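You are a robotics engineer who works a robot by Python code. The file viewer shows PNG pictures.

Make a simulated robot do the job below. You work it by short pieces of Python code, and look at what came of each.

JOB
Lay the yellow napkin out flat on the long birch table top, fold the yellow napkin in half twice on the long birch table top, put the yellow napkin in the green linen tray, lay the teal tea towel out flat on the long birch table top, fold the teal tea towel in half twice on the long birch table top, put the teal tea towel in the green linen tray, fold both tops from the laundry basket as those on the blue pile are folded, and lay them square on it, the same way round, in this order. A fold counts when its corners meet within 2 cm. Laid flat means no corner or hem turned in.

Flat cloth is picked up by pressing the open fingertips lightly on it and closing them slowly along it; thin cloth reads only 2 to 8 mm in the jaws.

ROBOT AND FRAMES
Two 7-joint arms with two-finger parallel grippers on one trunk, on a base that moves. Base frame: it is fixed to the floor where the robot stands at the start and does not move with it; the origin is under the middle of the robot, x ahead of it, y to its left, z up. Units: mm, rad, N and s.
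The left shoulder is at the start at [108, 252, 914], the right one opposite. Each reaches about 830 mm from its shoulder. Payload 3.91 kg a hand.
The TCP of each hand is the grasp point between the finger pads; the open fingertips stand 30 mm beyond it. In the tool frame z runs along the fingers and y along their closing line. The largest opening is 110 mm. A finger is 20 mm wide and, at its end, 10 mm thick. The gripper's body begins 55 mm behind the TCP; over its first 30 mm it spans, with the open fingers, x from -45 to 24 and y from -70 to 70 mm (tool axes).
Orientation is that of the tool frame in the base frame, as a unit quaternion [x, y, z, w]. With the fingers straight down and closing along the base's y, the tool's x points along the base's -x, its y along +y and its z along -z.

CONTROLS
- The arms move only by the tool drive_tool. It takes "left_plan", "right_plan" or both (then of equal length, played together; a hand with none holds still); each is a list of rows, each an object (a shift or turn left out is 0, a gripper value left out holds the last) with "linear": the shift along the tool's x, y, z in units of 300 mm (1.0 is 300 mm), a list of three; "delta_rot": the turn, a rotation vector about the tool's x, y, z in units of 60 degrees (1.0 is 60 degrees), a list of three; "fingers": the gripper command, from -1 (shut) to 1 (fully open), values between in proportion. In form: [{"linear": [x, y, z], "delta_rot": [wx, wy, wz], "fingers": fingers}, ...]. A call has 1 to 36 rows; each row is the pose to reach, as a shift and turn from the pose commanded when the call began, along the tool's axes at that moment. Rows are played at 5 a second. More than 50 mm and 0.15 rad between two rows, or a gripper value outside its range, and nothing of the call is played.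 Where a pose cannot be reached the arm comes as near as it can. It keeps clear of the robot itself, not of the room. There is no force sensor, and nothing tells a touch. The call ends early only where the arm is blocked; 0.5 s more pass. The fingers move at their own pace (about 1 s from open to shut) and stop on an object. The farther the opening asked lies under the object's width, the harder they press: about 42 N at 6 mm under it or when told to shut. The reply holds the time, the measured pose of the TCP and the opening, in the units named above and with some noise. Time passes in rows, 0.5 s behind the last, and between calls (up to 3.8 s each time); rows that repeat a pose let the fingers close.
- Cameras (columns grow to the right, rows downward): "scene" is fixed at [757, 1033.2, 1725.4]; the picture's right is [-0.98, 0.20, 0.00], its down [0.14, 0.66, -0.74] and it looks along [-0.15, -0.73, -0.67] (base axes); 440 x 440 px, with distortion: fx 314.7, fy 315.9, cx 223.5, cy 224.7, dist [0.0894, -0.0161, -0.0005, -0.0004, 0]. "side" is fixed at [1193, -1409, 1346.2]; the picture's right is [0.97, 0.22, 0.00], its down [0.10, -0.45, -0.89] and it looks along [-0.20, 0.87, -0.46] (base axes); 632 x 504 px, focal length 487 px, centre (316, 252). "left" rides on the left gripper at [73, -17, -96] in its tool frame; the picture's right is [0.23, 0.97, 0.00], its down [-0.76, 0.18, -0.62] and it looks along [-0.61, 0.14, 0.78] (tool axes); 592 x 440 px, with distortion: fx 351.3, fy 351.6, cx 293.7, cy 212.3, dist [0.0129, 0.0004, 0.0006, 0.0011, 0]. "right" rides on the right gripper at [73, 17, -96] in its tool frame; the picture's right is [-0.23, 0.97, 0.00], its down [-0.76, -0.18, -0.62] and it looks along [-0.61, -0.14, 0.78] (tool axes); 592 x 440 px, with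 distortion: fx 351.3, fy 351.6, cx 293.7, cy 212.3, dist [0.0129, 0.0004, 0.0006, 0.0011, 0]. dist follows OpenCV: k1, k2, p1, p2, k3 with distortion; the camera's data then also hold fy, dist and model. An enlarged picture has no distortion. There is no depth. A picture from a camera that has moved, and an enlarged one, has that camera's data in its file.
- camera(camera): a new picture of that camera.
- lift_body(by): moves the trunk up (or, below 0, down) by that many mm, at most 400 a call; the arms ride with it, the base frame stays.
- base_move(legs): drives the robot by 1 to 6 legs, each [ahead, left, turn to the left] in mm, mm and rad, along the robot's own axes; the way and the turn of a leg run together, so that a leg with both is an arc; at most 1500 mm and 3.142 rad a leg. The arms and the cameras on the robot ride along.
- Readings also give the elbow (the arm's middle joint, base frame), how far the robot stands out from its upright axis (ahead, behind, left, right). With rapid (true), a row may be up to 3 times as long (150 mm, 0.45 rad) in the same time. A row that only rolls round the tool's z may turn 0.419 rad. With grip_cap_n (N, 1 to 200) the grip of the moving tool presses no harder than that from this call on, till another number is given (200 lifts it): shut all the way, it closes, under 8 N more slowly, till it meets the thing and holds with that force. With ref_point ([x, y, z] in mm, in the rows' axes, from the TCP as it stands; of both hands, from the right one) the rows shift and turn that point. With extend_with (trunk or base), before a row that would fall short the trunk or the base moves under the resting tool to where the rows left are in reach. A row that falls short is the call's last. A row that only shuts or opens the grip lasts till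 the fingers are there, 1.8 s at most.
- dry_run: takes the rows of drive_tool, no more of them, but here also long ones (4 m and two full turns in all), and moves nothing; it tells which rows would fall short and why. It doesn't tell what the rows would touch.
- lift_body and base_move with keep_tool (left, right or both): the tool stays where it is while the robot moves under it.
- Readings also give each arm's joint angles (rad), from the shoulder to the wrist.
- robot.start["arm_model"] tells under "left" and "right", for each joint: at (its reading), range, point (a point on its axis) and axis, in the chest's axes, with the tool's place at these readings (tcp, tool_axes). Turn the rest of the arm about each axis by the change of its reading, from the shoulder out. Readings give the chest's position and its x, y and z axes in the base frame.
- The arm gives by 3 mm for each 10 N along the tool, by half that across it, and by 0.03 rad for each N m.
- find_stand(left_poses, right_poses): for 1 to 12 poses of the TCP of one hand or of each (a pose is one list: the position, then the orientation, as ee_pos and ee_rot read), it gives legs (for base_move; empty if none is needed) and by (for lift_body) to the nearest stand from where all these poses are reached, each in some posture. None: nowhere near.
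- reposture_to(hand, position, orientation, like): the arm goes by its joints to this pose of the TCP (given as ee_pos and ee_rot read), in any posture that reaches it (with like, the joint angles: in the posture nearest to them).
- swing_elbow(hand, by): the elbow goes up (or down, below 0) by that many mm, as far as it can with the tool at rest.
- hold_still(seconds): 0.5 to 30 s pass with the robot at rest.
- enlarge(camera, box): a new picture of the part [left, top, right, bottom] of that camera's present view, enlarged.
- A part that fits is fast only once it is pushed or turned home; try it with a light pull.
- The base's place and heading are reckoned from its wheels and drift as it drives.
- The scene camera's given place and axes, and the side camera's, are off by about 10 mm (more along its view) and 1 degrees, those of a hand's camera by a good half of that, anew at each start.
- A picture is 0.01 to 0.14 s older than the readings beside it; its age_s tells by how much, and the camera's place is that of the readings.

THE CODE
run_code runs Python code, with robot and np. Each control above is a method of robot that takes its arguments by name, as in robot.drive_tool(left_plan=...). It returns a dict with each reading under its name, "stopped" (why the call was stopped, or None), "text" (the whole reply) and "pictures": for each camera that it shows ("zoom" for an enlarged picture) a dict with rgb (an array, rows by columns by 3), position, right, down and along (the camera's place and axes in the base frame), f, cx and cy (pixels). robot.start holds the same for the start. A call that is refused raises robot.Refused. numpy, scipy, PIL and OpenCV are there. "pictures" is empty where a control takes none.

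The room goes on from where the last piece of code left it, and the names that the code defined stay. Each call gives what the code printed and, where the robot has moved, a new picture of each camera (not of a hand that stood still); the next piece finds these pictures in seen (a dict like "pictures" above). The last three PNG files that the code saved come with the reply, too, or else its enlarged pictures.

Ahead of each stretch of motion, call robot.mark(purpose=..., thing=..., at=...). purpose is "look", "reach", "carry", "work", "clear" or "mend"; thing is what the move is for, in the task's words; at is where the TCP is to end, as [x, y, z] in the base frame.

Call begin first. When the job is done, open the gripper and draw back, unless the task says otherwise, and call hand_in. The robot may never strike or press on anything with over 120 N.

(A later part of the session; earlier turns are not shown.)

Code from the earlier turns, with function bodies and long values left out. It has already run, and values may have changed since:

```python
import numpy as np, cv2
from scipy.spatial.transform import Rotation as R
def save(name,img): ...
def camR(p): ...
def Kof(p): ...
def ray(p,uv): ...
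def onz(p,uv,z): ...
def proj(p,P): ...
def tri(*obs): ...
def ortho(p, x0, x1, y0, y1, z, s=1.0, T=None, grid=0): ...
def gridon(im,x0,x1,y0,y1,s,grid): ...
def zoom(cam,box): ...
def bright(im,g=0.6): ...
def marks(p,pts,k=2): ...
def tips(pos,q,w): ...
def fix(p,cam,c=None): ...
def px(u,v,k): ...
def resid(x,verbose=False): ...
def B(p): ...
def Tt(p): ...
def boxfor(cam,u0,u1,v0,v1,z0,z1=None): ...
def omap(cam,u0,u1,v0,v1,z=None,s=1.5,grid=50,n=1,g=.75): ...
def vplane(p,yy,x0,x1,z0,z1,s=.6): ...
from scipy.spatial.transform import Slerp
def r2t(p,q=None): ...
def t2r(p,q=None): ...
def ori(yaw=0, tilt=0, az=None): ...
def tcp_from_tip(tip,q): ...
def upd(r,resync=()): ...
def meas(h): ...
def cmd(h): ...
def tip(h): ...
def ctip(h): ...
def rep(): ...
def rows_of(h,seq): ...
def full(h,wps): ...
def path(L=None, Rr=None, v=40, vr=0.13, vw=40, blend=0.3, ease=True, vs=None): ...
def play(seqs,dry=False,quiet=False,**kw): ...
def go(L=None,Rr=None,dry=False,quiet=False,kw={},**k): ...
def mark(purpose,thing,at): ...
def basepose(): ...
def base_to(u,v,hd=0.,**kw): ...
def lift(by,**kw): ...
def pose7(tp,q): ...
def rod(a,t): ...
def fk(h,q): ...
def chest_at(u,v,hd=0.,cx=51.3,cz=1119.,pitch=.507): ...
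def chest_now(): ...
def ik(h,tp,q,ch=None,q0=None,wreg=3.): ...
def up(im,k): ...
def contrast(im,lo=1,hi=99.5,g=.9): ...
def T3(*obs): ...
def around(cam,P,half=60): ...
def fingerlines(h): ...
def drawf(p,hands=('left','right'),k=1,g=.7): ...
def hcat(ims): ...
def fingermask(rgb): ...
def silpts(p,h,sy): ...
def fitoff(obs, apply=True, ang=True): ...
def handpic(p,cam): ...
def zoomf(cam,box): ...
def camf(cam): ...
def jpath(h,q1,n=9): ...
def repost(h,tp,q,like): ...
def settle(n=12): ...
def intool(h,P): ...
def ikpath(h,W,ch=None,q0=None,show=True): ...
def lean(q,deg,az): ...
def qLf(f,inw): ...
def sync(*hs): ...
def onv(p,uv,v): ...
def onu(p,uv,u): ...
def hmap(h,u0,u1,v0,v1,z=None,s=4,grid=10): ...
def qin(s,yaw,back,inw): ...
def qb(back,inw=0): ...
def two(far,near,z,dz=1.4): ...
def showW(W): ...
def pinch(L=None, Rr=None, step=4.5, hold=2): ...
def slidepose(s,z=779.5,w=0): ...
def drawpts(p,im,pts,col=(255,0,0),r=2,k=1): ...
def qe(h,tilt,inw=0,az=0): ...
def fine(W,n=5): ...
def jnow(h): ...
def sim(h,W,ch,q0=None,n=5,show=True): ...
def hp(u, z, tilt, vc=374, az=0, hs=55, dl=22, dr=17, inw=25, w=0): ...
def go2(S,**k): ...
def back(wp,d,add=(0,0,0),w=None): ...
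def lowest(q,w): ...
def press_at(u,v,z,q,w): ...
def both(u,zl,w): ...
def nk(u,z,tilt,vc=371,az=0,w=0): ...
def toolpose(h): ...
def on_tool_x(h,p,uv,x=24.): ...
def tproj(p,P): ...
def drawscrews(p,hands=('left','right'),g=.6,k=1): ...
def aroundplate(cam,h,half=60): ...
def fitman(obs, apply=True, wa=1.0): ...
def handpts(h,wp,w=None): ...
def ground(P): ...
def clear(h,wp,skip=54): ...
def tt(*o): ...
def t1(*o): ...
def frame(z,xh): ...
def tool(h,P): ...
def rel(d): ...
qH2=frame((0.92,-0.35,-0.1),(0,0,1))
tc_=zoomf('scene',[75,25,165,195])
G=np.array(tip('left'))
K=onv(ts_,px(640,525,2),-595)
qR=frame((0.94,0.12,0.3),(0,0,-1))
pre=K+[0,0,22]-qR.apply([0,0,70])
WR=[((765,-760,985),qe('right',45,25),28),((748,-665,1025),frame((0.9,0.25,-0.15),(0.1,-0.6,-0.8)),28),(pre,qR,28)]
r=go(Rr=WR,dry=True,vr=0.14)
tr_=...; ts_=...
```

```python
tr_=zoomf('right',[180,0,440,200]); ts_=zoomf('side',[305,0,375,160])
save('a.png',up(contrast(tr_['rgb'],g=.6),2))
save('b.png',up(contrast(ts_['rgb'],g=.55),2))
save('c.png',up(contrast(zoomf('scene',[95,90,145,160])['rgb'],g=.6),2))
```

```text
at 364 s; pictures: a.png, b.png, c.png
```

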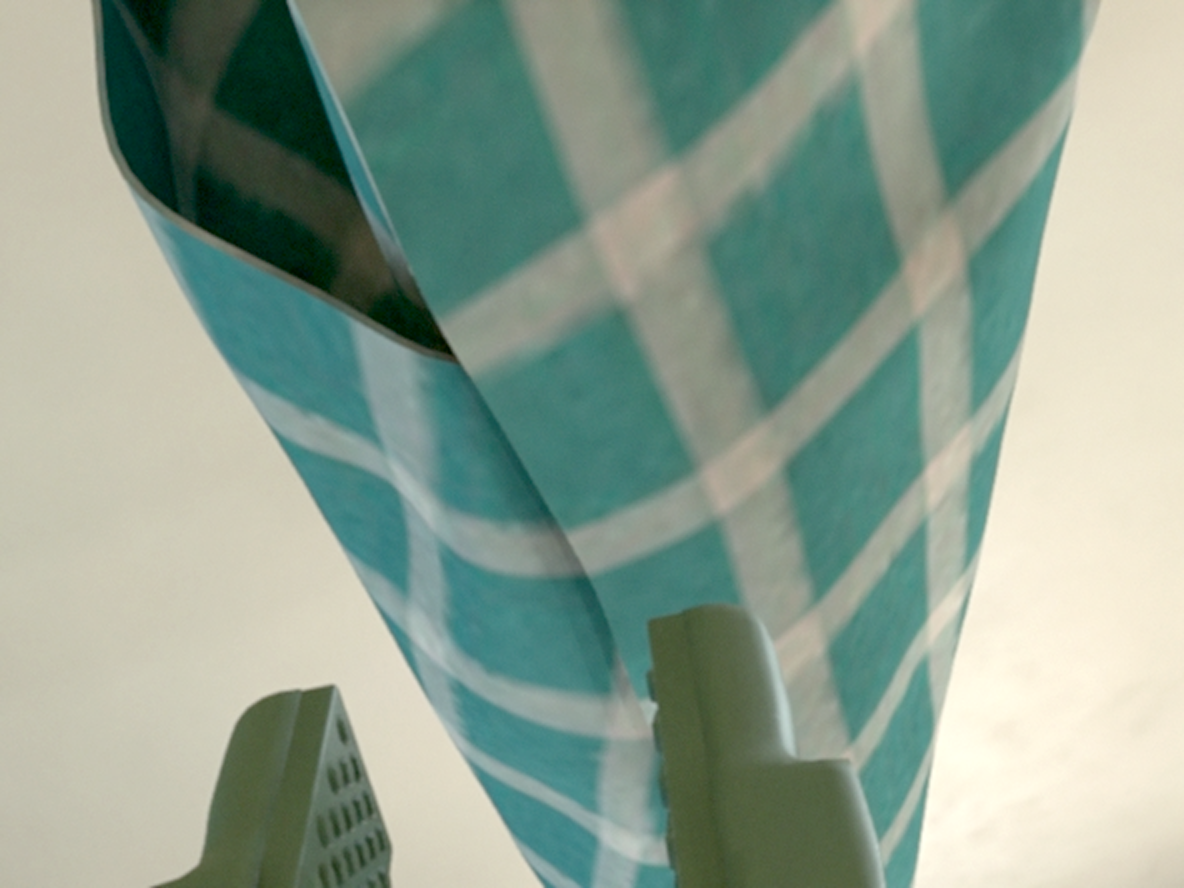

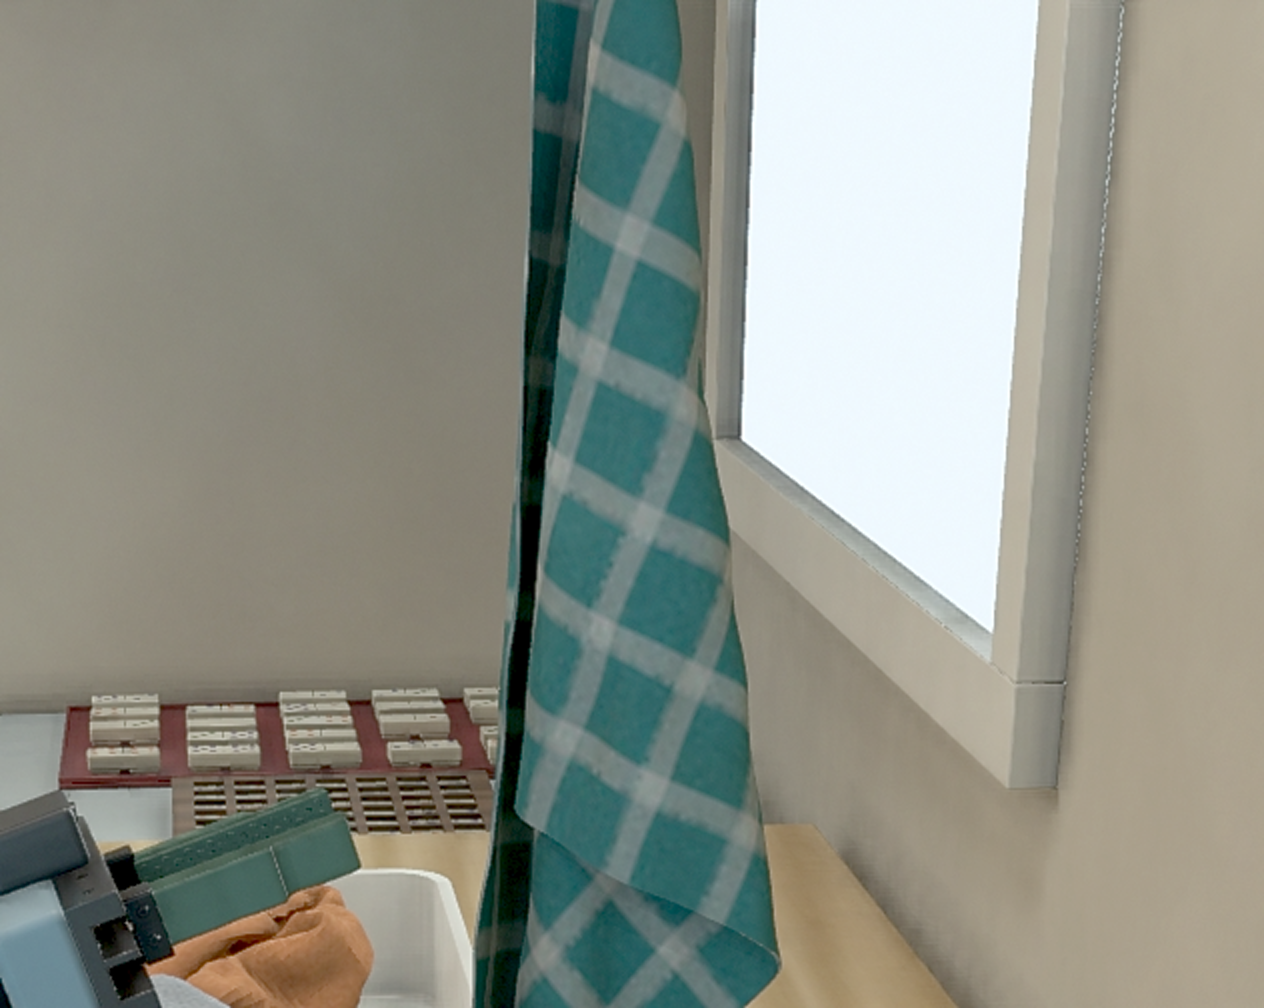

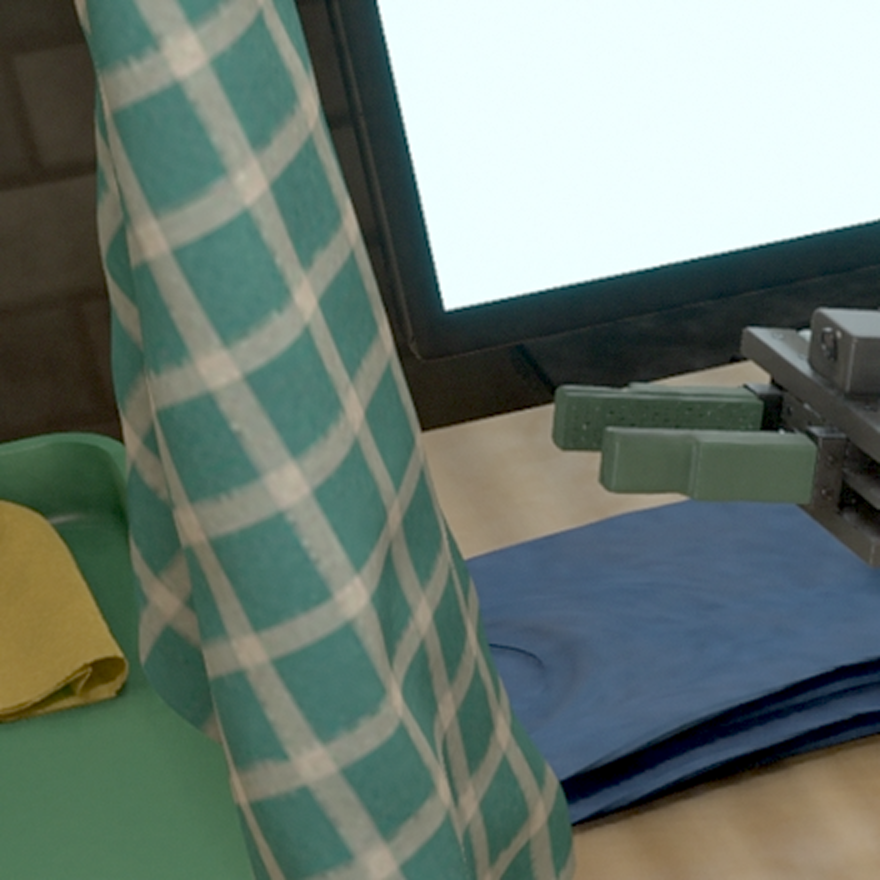

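```python
qH3=frame((0.88,-0.33,-0.33),(0.3,0.93,0.05))
WL=[((832,-562,1440),qH3,0)]
r=go(L=WL,dry=True,v=20,vr=0.08); print(r['text'][:400])
if 'every row' in r['text']:
    mark('work','teal tea towel',WL[-1][0])
    go(L=WL,v=20,vr=0.07,quiet=True); rep()
```

```text
dry 21 rows: every row is in reach
every row is in reach
l tip [ 830.4 -559.7 1439.7] err [-1.6  2.3 -0.2] 0.004 w 1.3 j [ 2.48  0.49 -1.26  1.77  1.16 -1.34 -0.57] el [ 593. -216. 1375.]
r tip [ 736.2 -604.  1082.3] err [-1.5 -0.7  1. ] 0.004 w 27.6 j [ 0.78  0.29 -1.26  2.21 -1.2  -1.26  1.2 ] el [ 488. -916.  910.]
at 369 s; pictures: scene, left, side
```

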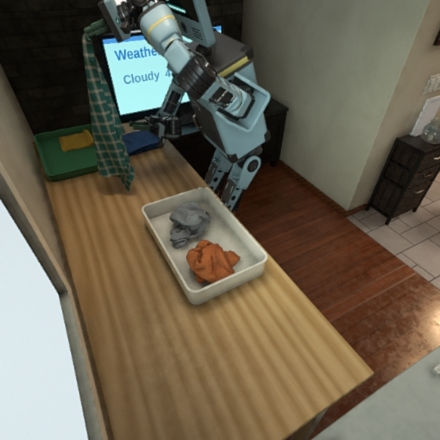

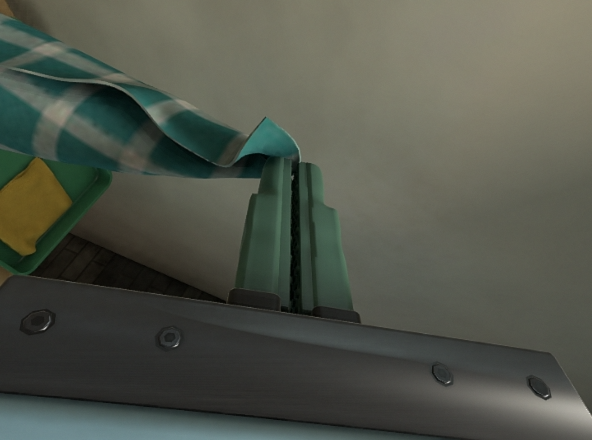

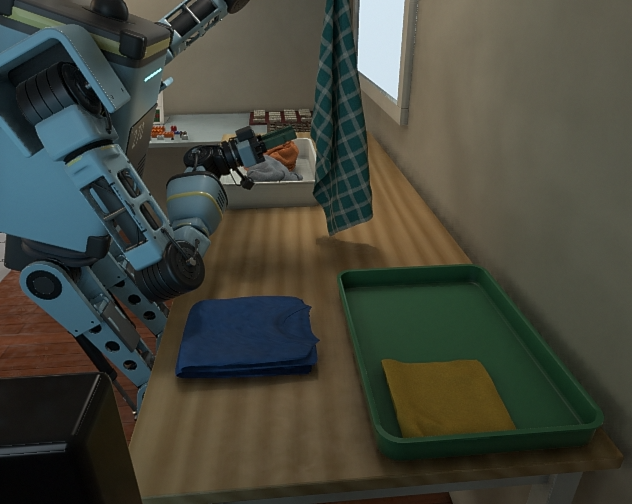

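```python
ts_=zoomf('side',[270,0,390,250]); tc_=zoomf('scene',[75,25,165,195]); tr_=zoomf('right',[130,0,490,270])
save('a.png',up(contrast(ts_['rgb'],g=.6),2))
save('b.png',up(contrast(tc_['rgb'],g=.6),2))
save('c.png',up(contrast(tr_['rgb'],g=.6),2))
```

```text
at 370 s; pictures: a.png, b.png, c.png
```

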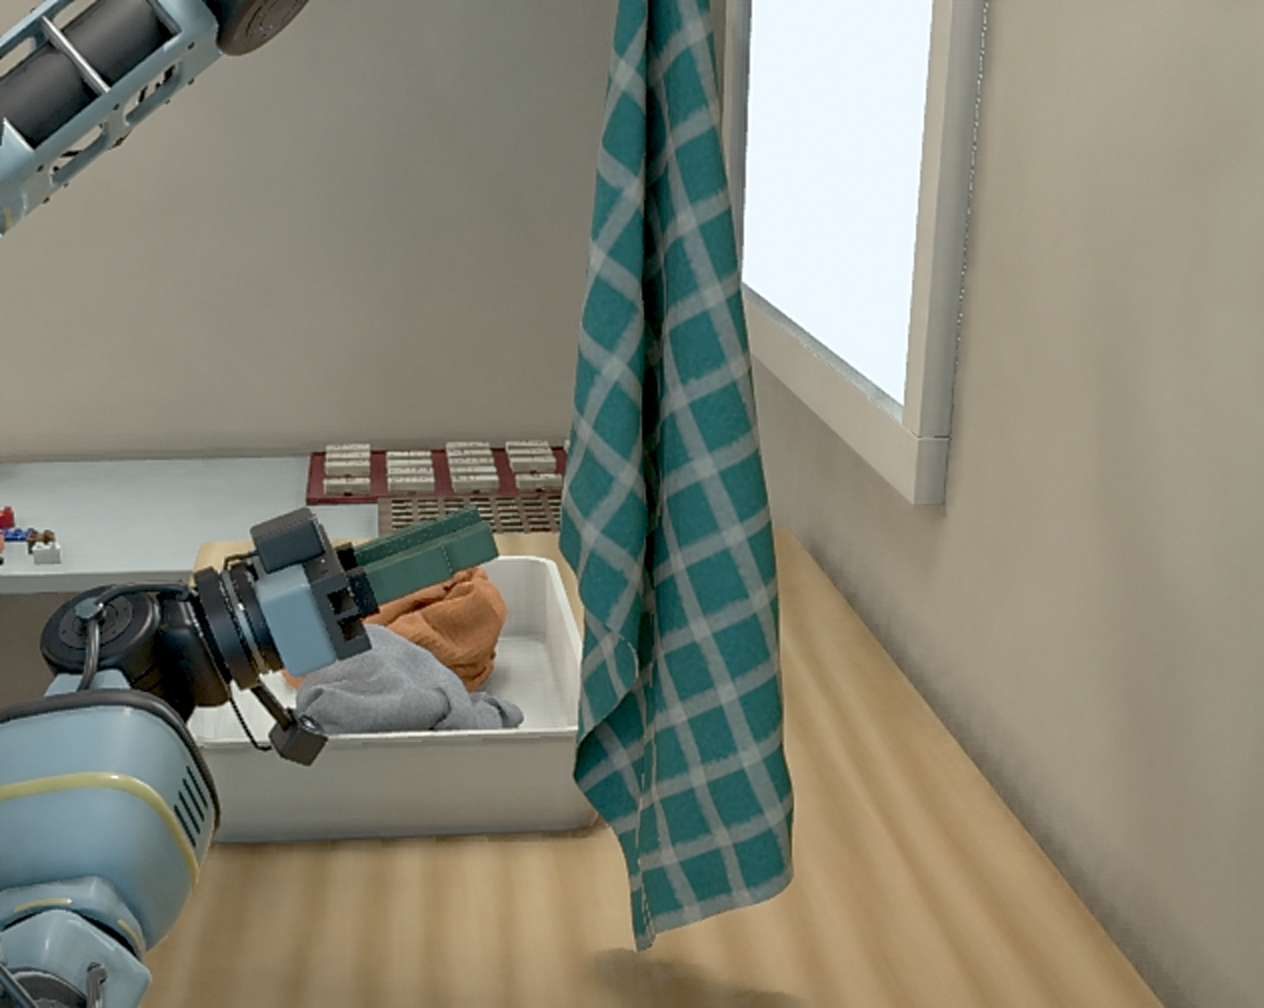

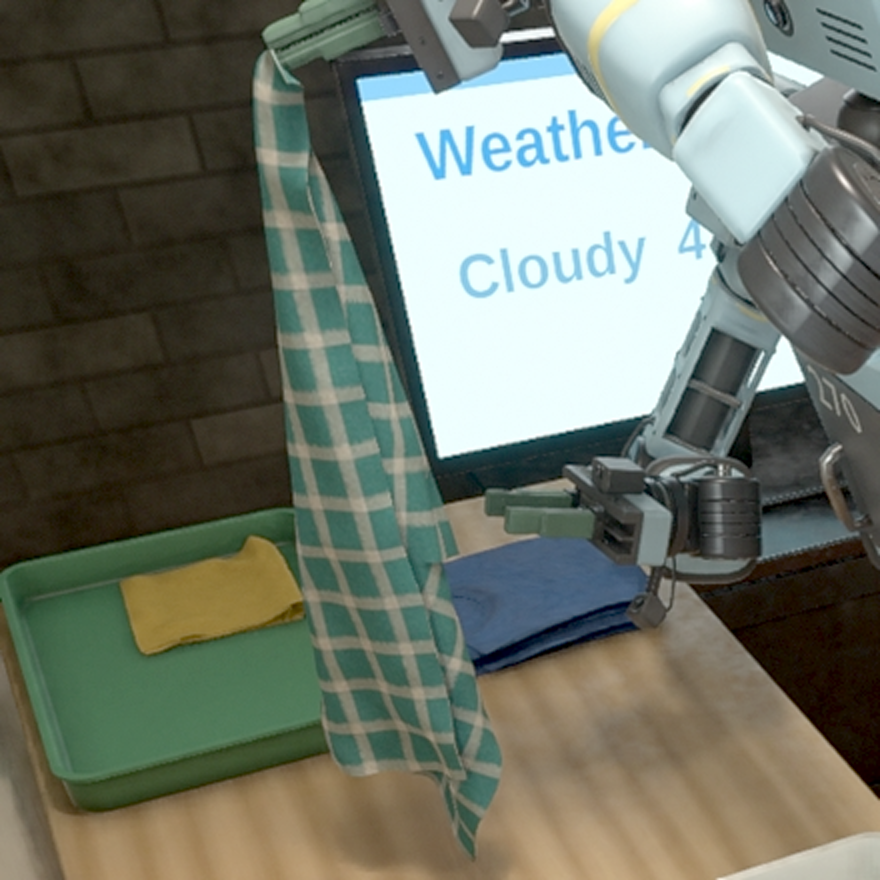

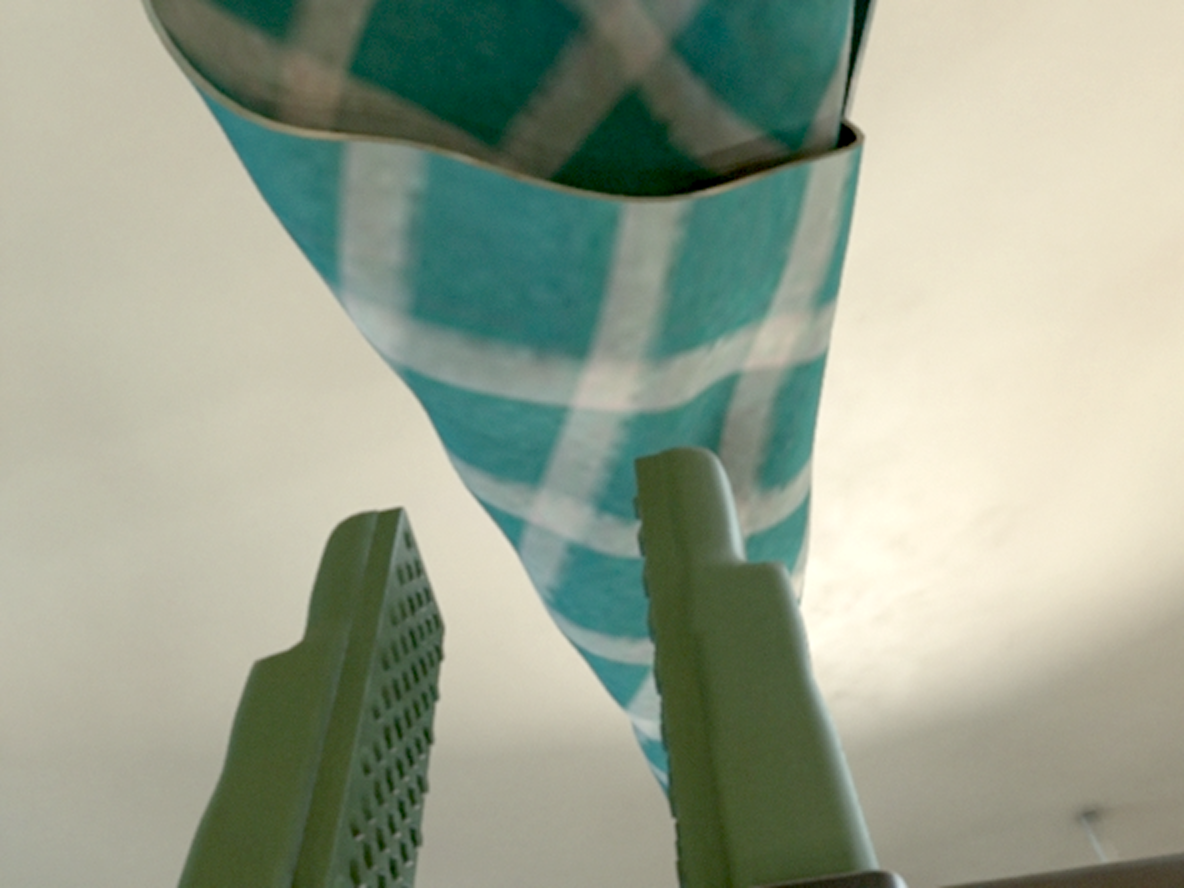

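```python
tr_=zoomf('right',[180,0,420,140]); tc_=zoomf('scene',[106,122,130,146]); ts_=zoomf('side',[300,115,345,160])
save('a.png',up(contrast(tr_['rgb'],g=.6),2))
save('b.png',hcat([up(contrast(tc_['rgb'],g=.6),2),up(contrast(ts_['rgb'],g=.55),2)]))
```

```text
at 370 s; pictures: a.png
```

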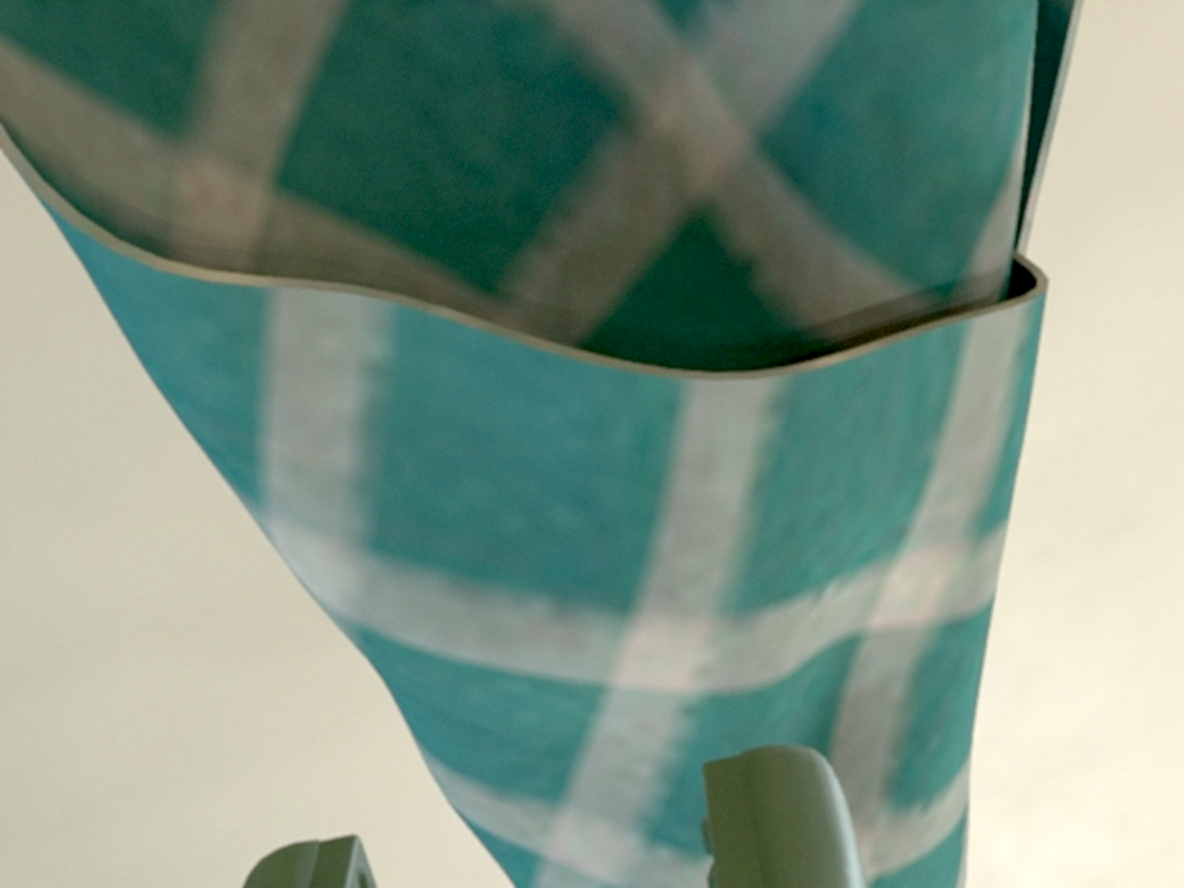

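```python
save('d.png',up(contrast(tc_['rgb'],g=.6),2))
save('e.png',up(contrast(ts_['rgb'],g=.55),2))
```

```text
at 370 s; pictures: d.png, e.png
```

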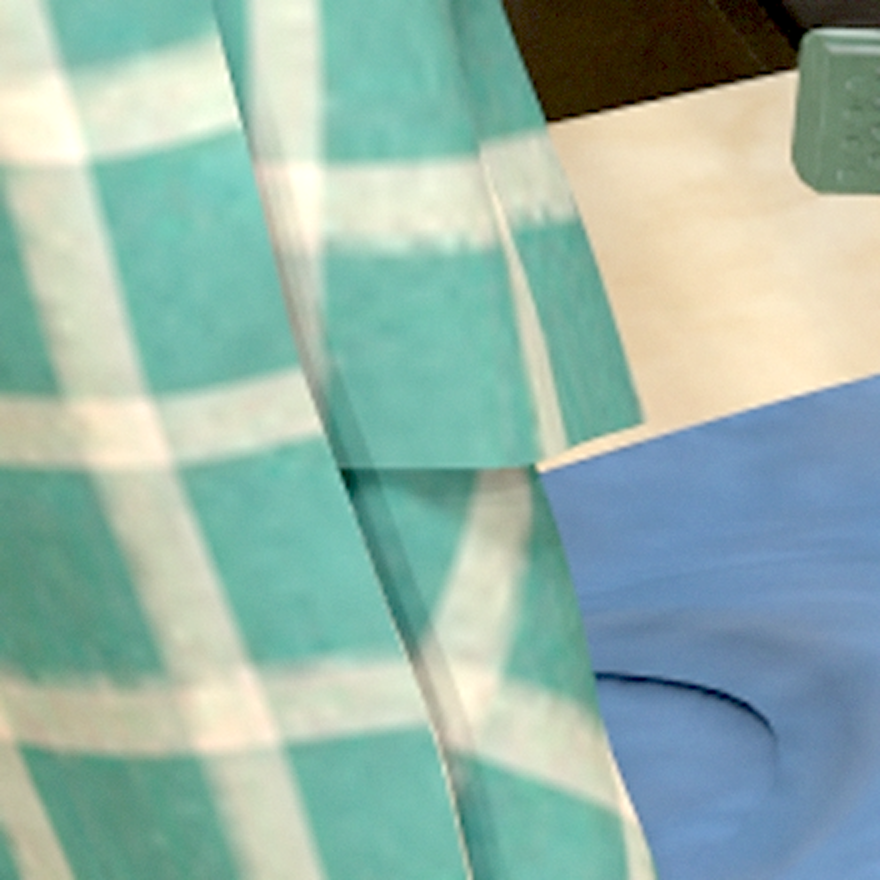

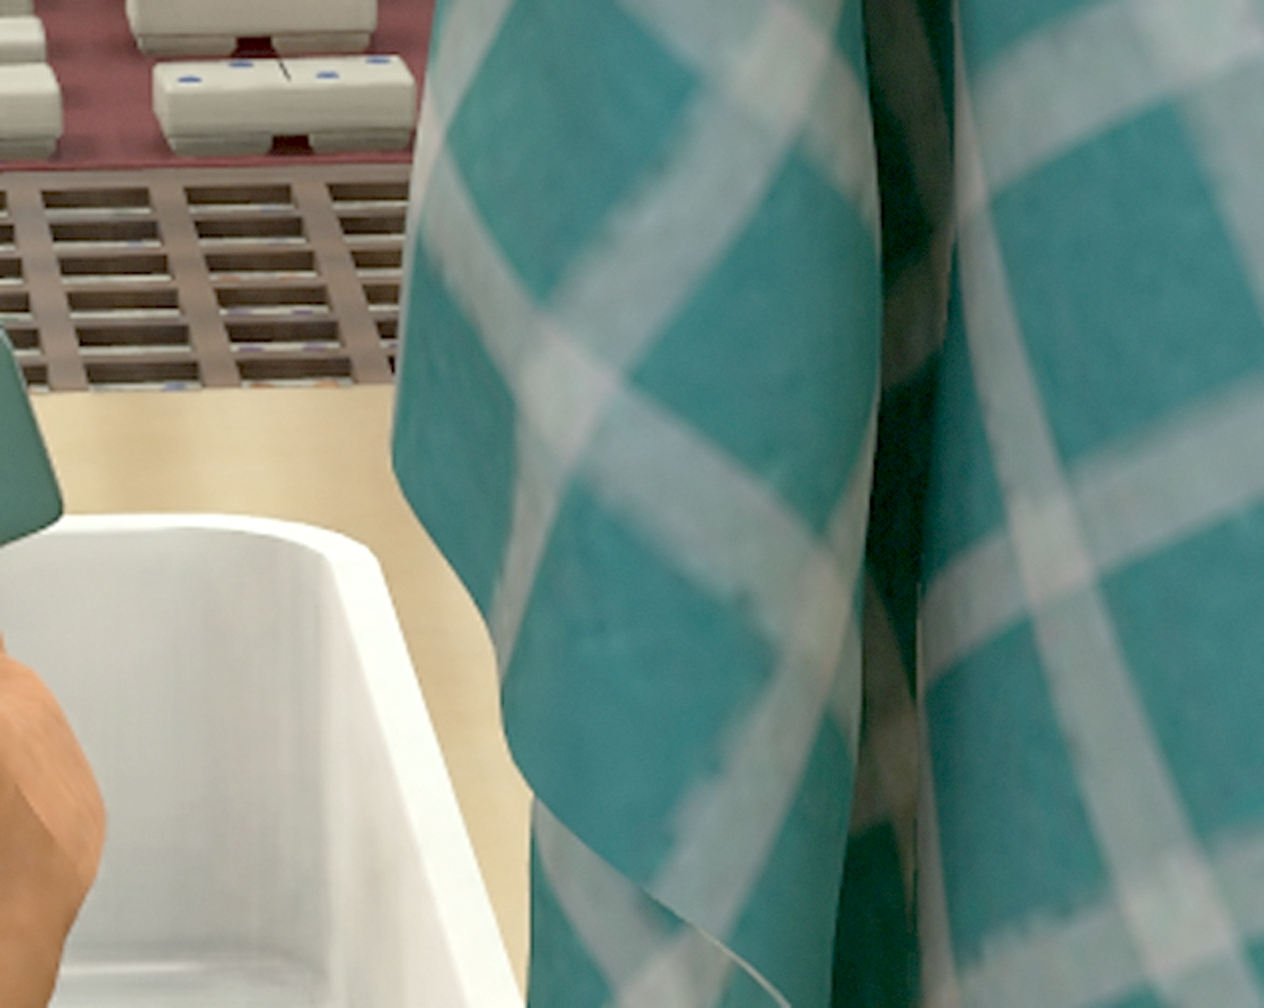

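```python
qH4=frame((0.85,-0.45,-0.25),(0.1,0.1,1))
WL=[((850,-560,1425),Slerp([0,1],R.concatenate([qH3,qH4]))(0.35),0),((810,-660,1335),Slerp([0,1],R.concatenate([qH3,qH4]))(0.8),0),((765,-765,1245),qH4,0)]
qR2=frame((0.92,0.35,-0.1),(0,-0.3,-1))
WR=[((700,-690,1040),frame((0.92,0.35,0.1),(0,-0.1,-1)),28),((680,-770,985),qR2,28),((670,-810,935),qR2,28)]
r=go(L=WL,Rr=WR,dry=True,v=20,vr=0.1); print(r['text'][:500])
sim('right',[(tip('right'),meas('right')[1])]+[w[:2] for w in WR],chest_now()); print([clear('right',w) for w in WR])
sim('left',[(tip('left'),meas('left')[1])]+[w[:2] for w in WL],chest_now());
```

```text
dry 21 rows: right hand would fall short: row 6, 7, 8, 9, 10, 11, 12, 13, 14, 15, 16, 17, 18 (row 6: joint 4 at its end (1 is at the shoulder); short by 6.0 mm and 0.017 rad; another posture of the arm reaches the last pose; with extend_with the robot looks for a place from which the rows are in reach)
right hand would fall short: row 6, 7, 8, 9, 10, 11, 12, 13, 14, 15, 16, 17, 18 (row 6: joint 4 at its end (1 is at the shoulder); short by 6.0 mm and 0.017 rad; another posture of the arm reaches the last pose; with extend_with the robot looks for a place from which the rows are in reach)
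r [ 736. -604. 1082.] [ 0.78  0.29 -1.26  2.22 -1.2  -1.26  1.19] 0.0 [ 490. -918.  908.]
r [ 700. -690. 1040.] [ 0.67  0.77 -1.2   2.46 -1.03 -1.03  1.31] 15.1 [  436. -1061.   959.]
r [ 680. -770.  985.] [ 0.48  1.11 -1.09  2.46 -1.08 -0.87  1.43] 28.7 [  380. -1135.  1031.]
r [ 670. -810.  935.] [ 0.37  1.24 -1.08  2.45 -1.16 -0.88  1.58] 0.0 [  360. -1156.  1068.]
[(245.0, 141.0, array([ 551., -717.,  921.])), (188.7, 109.9, array([ 566., -804.,  890.])), (138.7, 35.3, array([ 529., -868.,  847.]))]
l [ 830. -560. 1440.] [ 2.48  0.49 -1.26  1.77  1.16 -1.34 -0.57] 0.0 [ 594. -214. 1374.]
l [ 850. -560. 1425.] [ 2.44  0.52 -1.3   1.79  1.08 -1.24 -1.06] 0.0 [ 599. -205. 1360.]
l [ 810. -660. 1335.] [ 2.37  0.34 -1.42  1.97  0.82 -1.28 -1.34] 0.0 [ 630. -261. 1346.]
l [ 765. -765. 1245.] [ 2.29  0.02 -1.55  1.95  0.6  -1.4  -1.37] 0.0 [ 651. -367. 1323.]
at 370 s; pictures: scene, side
```

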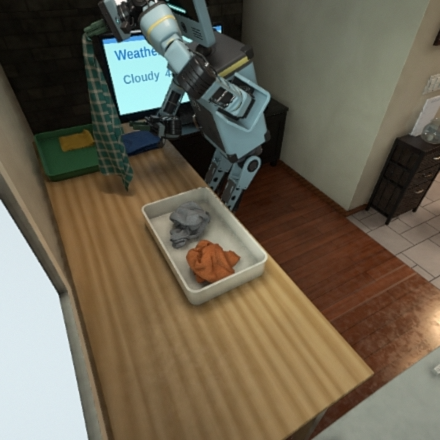

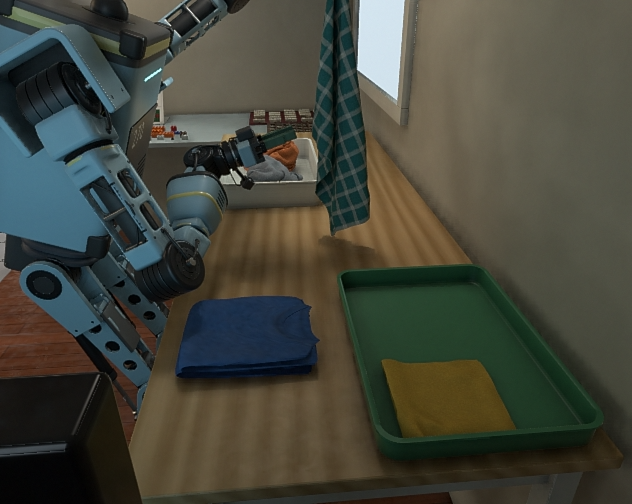

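```python
WL=[((870,-545,1425),Slerp([0,1],R.concatenate([qH3,qH4]))(0.4),0),((840,-650,1335),Slerp([0,1],R.concatenate([qH3,qH4]))(0.85),0),((805,-755,1245),qH4,0)]
WR=[((728,-660,1010),frame((0.93,0.3,0.05),(0,-0.1,-1)),28),((715,-740,955),qR2,28),((712,-795,928),qR2,28)]
r=go(L=WL,Rr=WR,dry=True,v=20,vr=0.1); print(r['text'][:500])
sim('right',[(tip('right'),meas('right')[1])]+[w[:2] for w in WR],chest_now()); print([clear('right',w) for w in WR])
if 'every row' in r['text']:
    mark('work','teal tea towel',WL[-1][0])
    go(L=WL,Rr=WR,v=18,vr=0.1,quiet=True); rep()
```

```text
dry 21 rows: every row is in reach
every row is in reach
r [ 736. -604. 1082.] [ 0.78  0.29 -1.26  2.22 -1.2  -1.26  1.19] 0.0 [ 490. -918.  908.]
r [ 728. -660. 1010.] [ 0.72  0.64 -1.22  2.38 -0.9  -1.11  1.19] 0.0 [  458. -1024.   940.]
r [ 715. -740.  955.] [ 0.66  0.98 -1.21  2.43 -0.84 -0.96  1.24] 0.0 [  418. -1111.  1006.]
r [ 712. -795.  928.] [ 0.61  1.16 -1.22  2.36 -1.04 -0.87  1.54] 0.0 [  395. -1143.  1049.]
[(216.2, 118.6, array([ 573., -681.,  899.])), (158.7, 79.9, array([ 601., -774.,  860.])), (131.7, 33.6, array([ 560., -871.,  846.]))]
l tip [ 803.5 -752.1 1246.9] err [-1.5  2.9  1.9] 0.008 w 1.3 j [ 2.38  0.08 -1.67  1.89  0.63 -1.22 -1.31] el [ 643. -350. 1348.]
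r tip [ 712.1 -794.2  928. ] err [0.1 0.7 0.1] 0.005 w 27.6 j [ 0.62  1.16 -1.23  2.36 -1.04 -0.87  1.55] el [  396. -1144.  1050.]
at 376 s; pictures: scene, right, left, side
```

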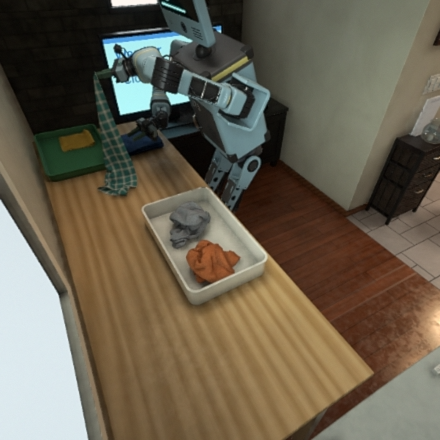

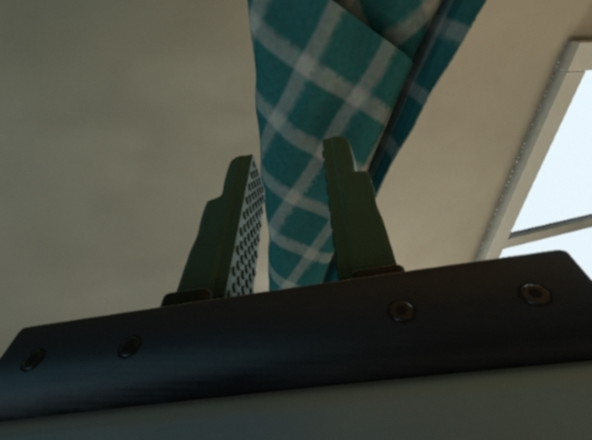

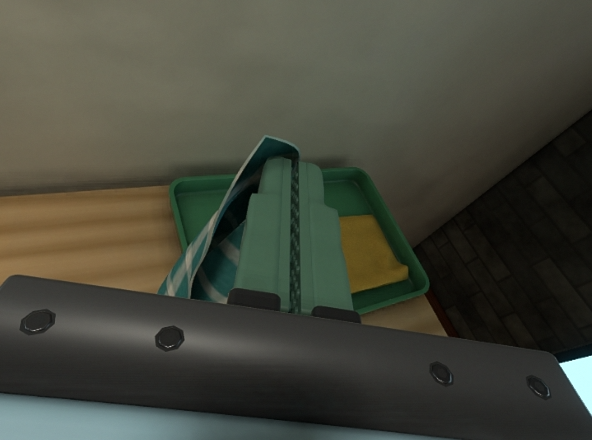

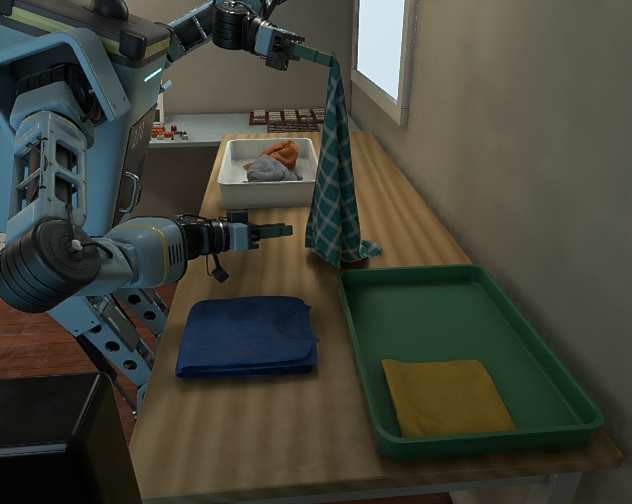

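```python
ts_=zoomf('side',[260,30,400,290]); tc_=zoomf('scene',[75,60,165,205]); tr_=zoomf('right',[100,0,490,290])
save('a.png',up(contrast(ts_['rgb'],g=.6),2))
save('b.png',up(contrast(tc_['rgb'],g=.6),2))
save('c.png',up(contrast(tr_['rgb'],g=.6),2))
```

```text
at 377 s; pictures: a.png, b.png, c.png
```

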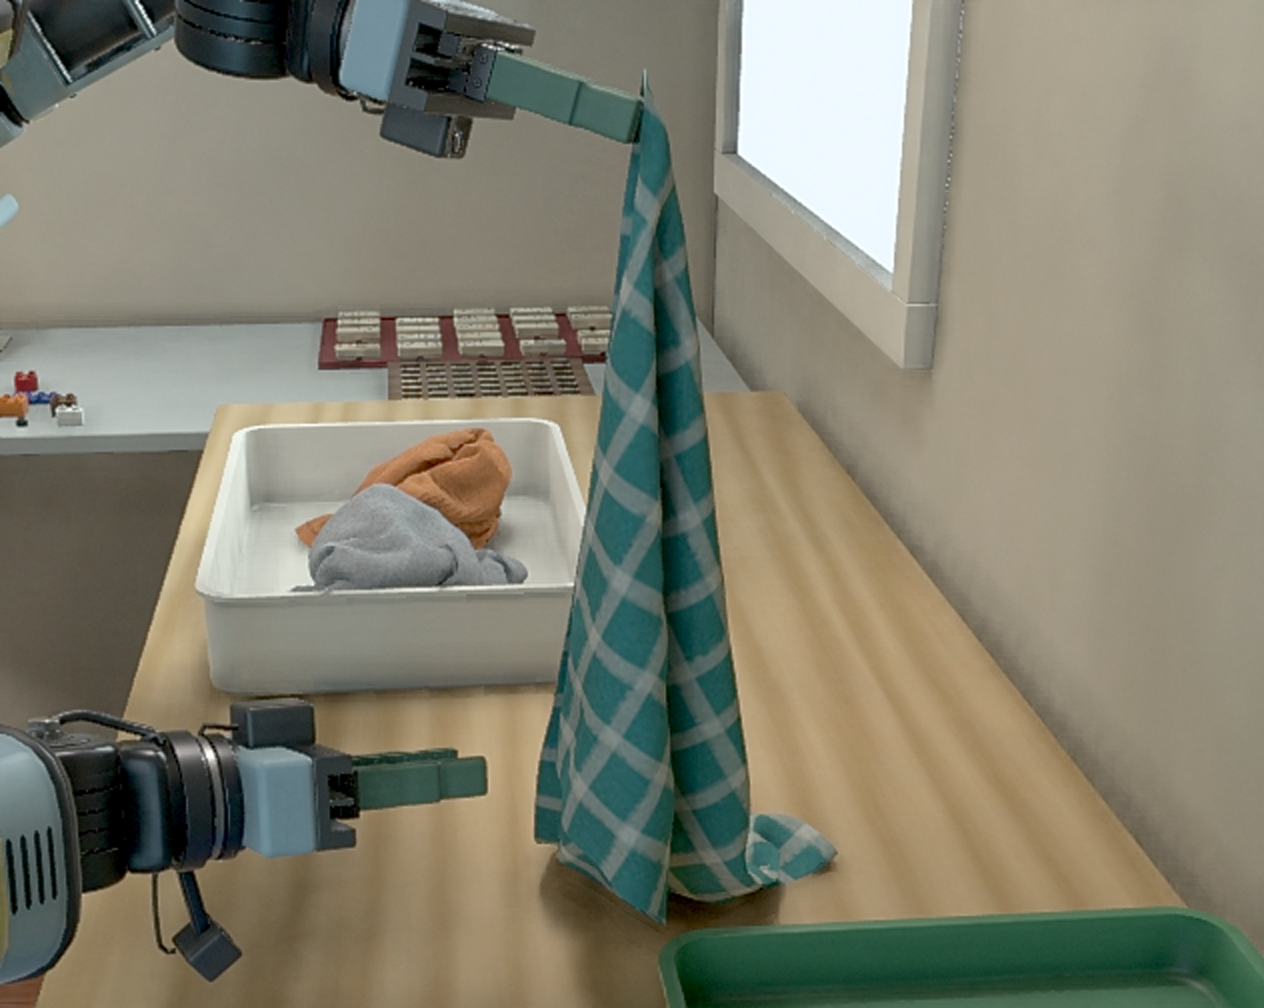

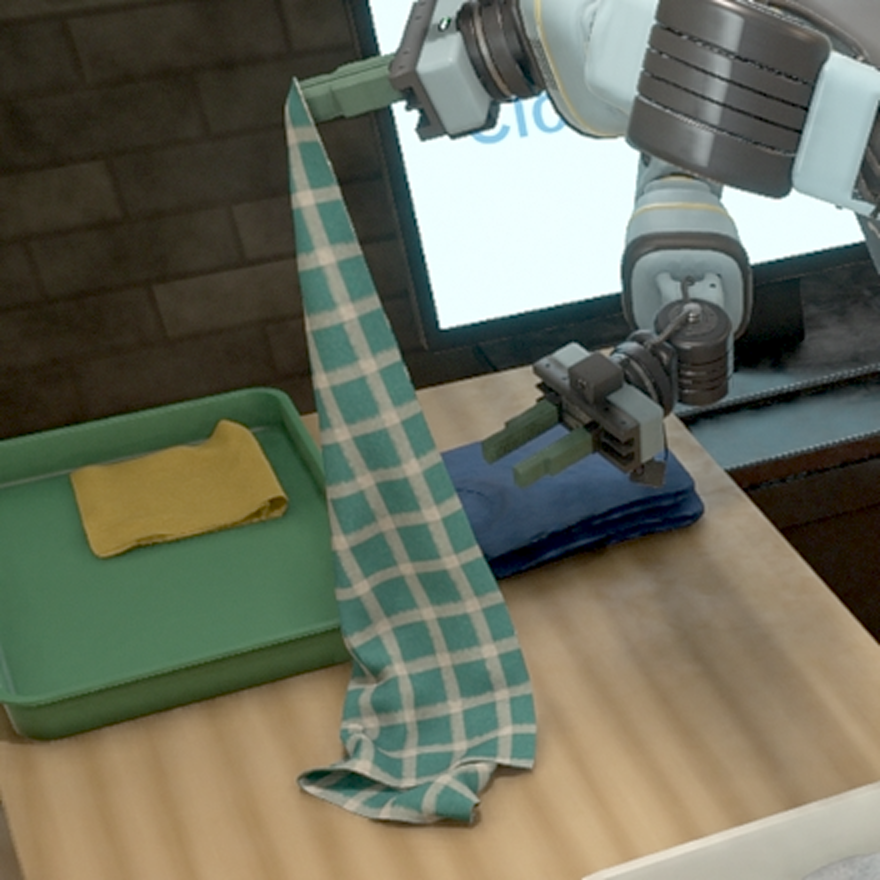

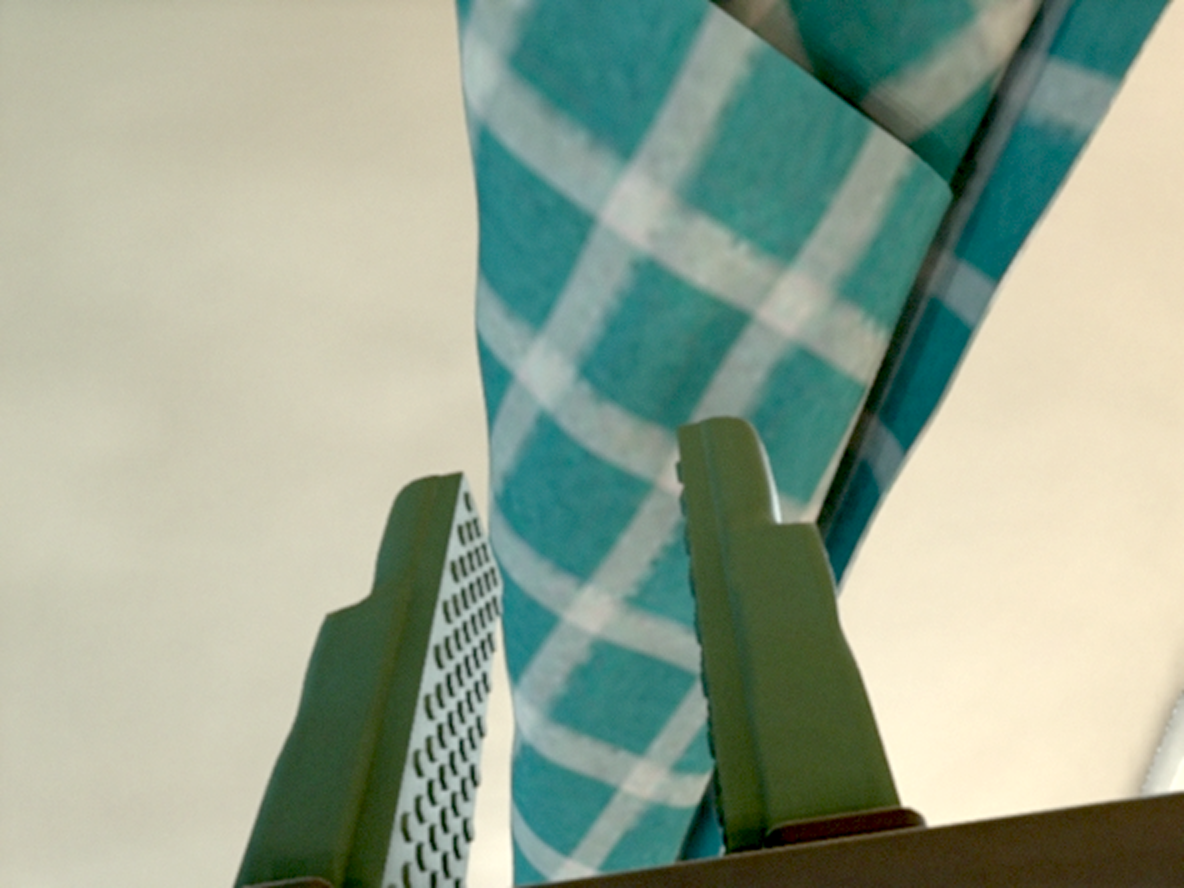

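```python
WL=[((820,-660,1340),qH4,0),((830,-630,1445),qH2,0)]
qU=qe('right',128,0,8)
WR=[((715,-750,960),frame((0.93,0.3,0.15),(0.1,-0.7,-0.7)),28),((725,-680,1015),qU,28)]
r=go(L=WL,Rr=WR,dry=True,v=22,vr=0.1); print(r['text'][:500])
Wx=[(tip('right'),meas('right')[1])]+[w[:2] for w in WR]+[((785,-650,1100),qU),((740,-630,1100),qe('right',140,0,10))]
sim('right',Wx,chest_now()); print([clear('right',w) for w in WR])
```

```text
dry 18 rows: every row is in reach
every row is in reach
r [ 712. -794.  928.] [ 0.63  1.16 -1.23  2.36 -1.03 -0.87  1.54] 0.0 [  397. -1143.  1050.]
r [ 715. -750.  960.] [ 0.62  0.95 -1.27  2.29 -1.31 -1.02  1.02] 0.0 [  412. -1102.   993.]
r [ 725. -680. 1015.] [ 0.69  0.53 -1.29  1.95 -1.81 -1.27  0.31] 0.0 [ 453. -993.  919.]
r [ 785. -650. 1100.] [ 0.85  0.43 -1.18  1.99 -1.58 -1.11  0.12] 0.0 [ 506. -961.  931.]
r [ 740. -630. 1100.] [ 0.82  0.38 -1.24  1.9  -1.9  -1.19  0.29] 0.0 [ 498. -945.  920.]
[(152.0, 60.4, array([ 593., -838.,  841.])), (200.4, 29.1, array([ 538., -656.,  809.]))]
at 377 s; pictures: scene, side
```

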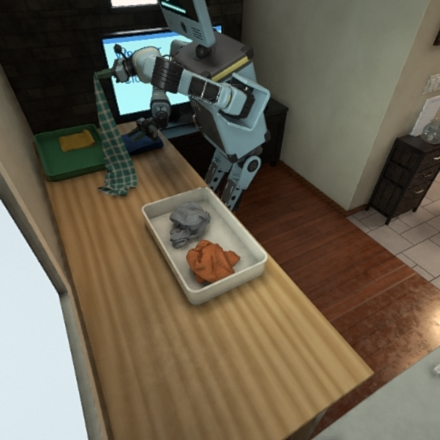

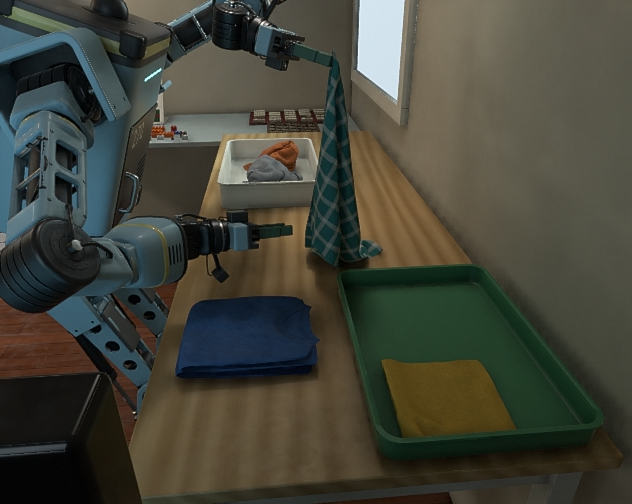

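```python
a=zoomf('right',[350,20,450,120]); b=zoomf('side',[295,205,335,265])
save('a.png',up(contrast(a['rgb'],g=.55),2))
save('b.png',up(contrast(b['rgb'],g=.5),2))
```

```text
at 377 s; pictures: a.png, b.png
```

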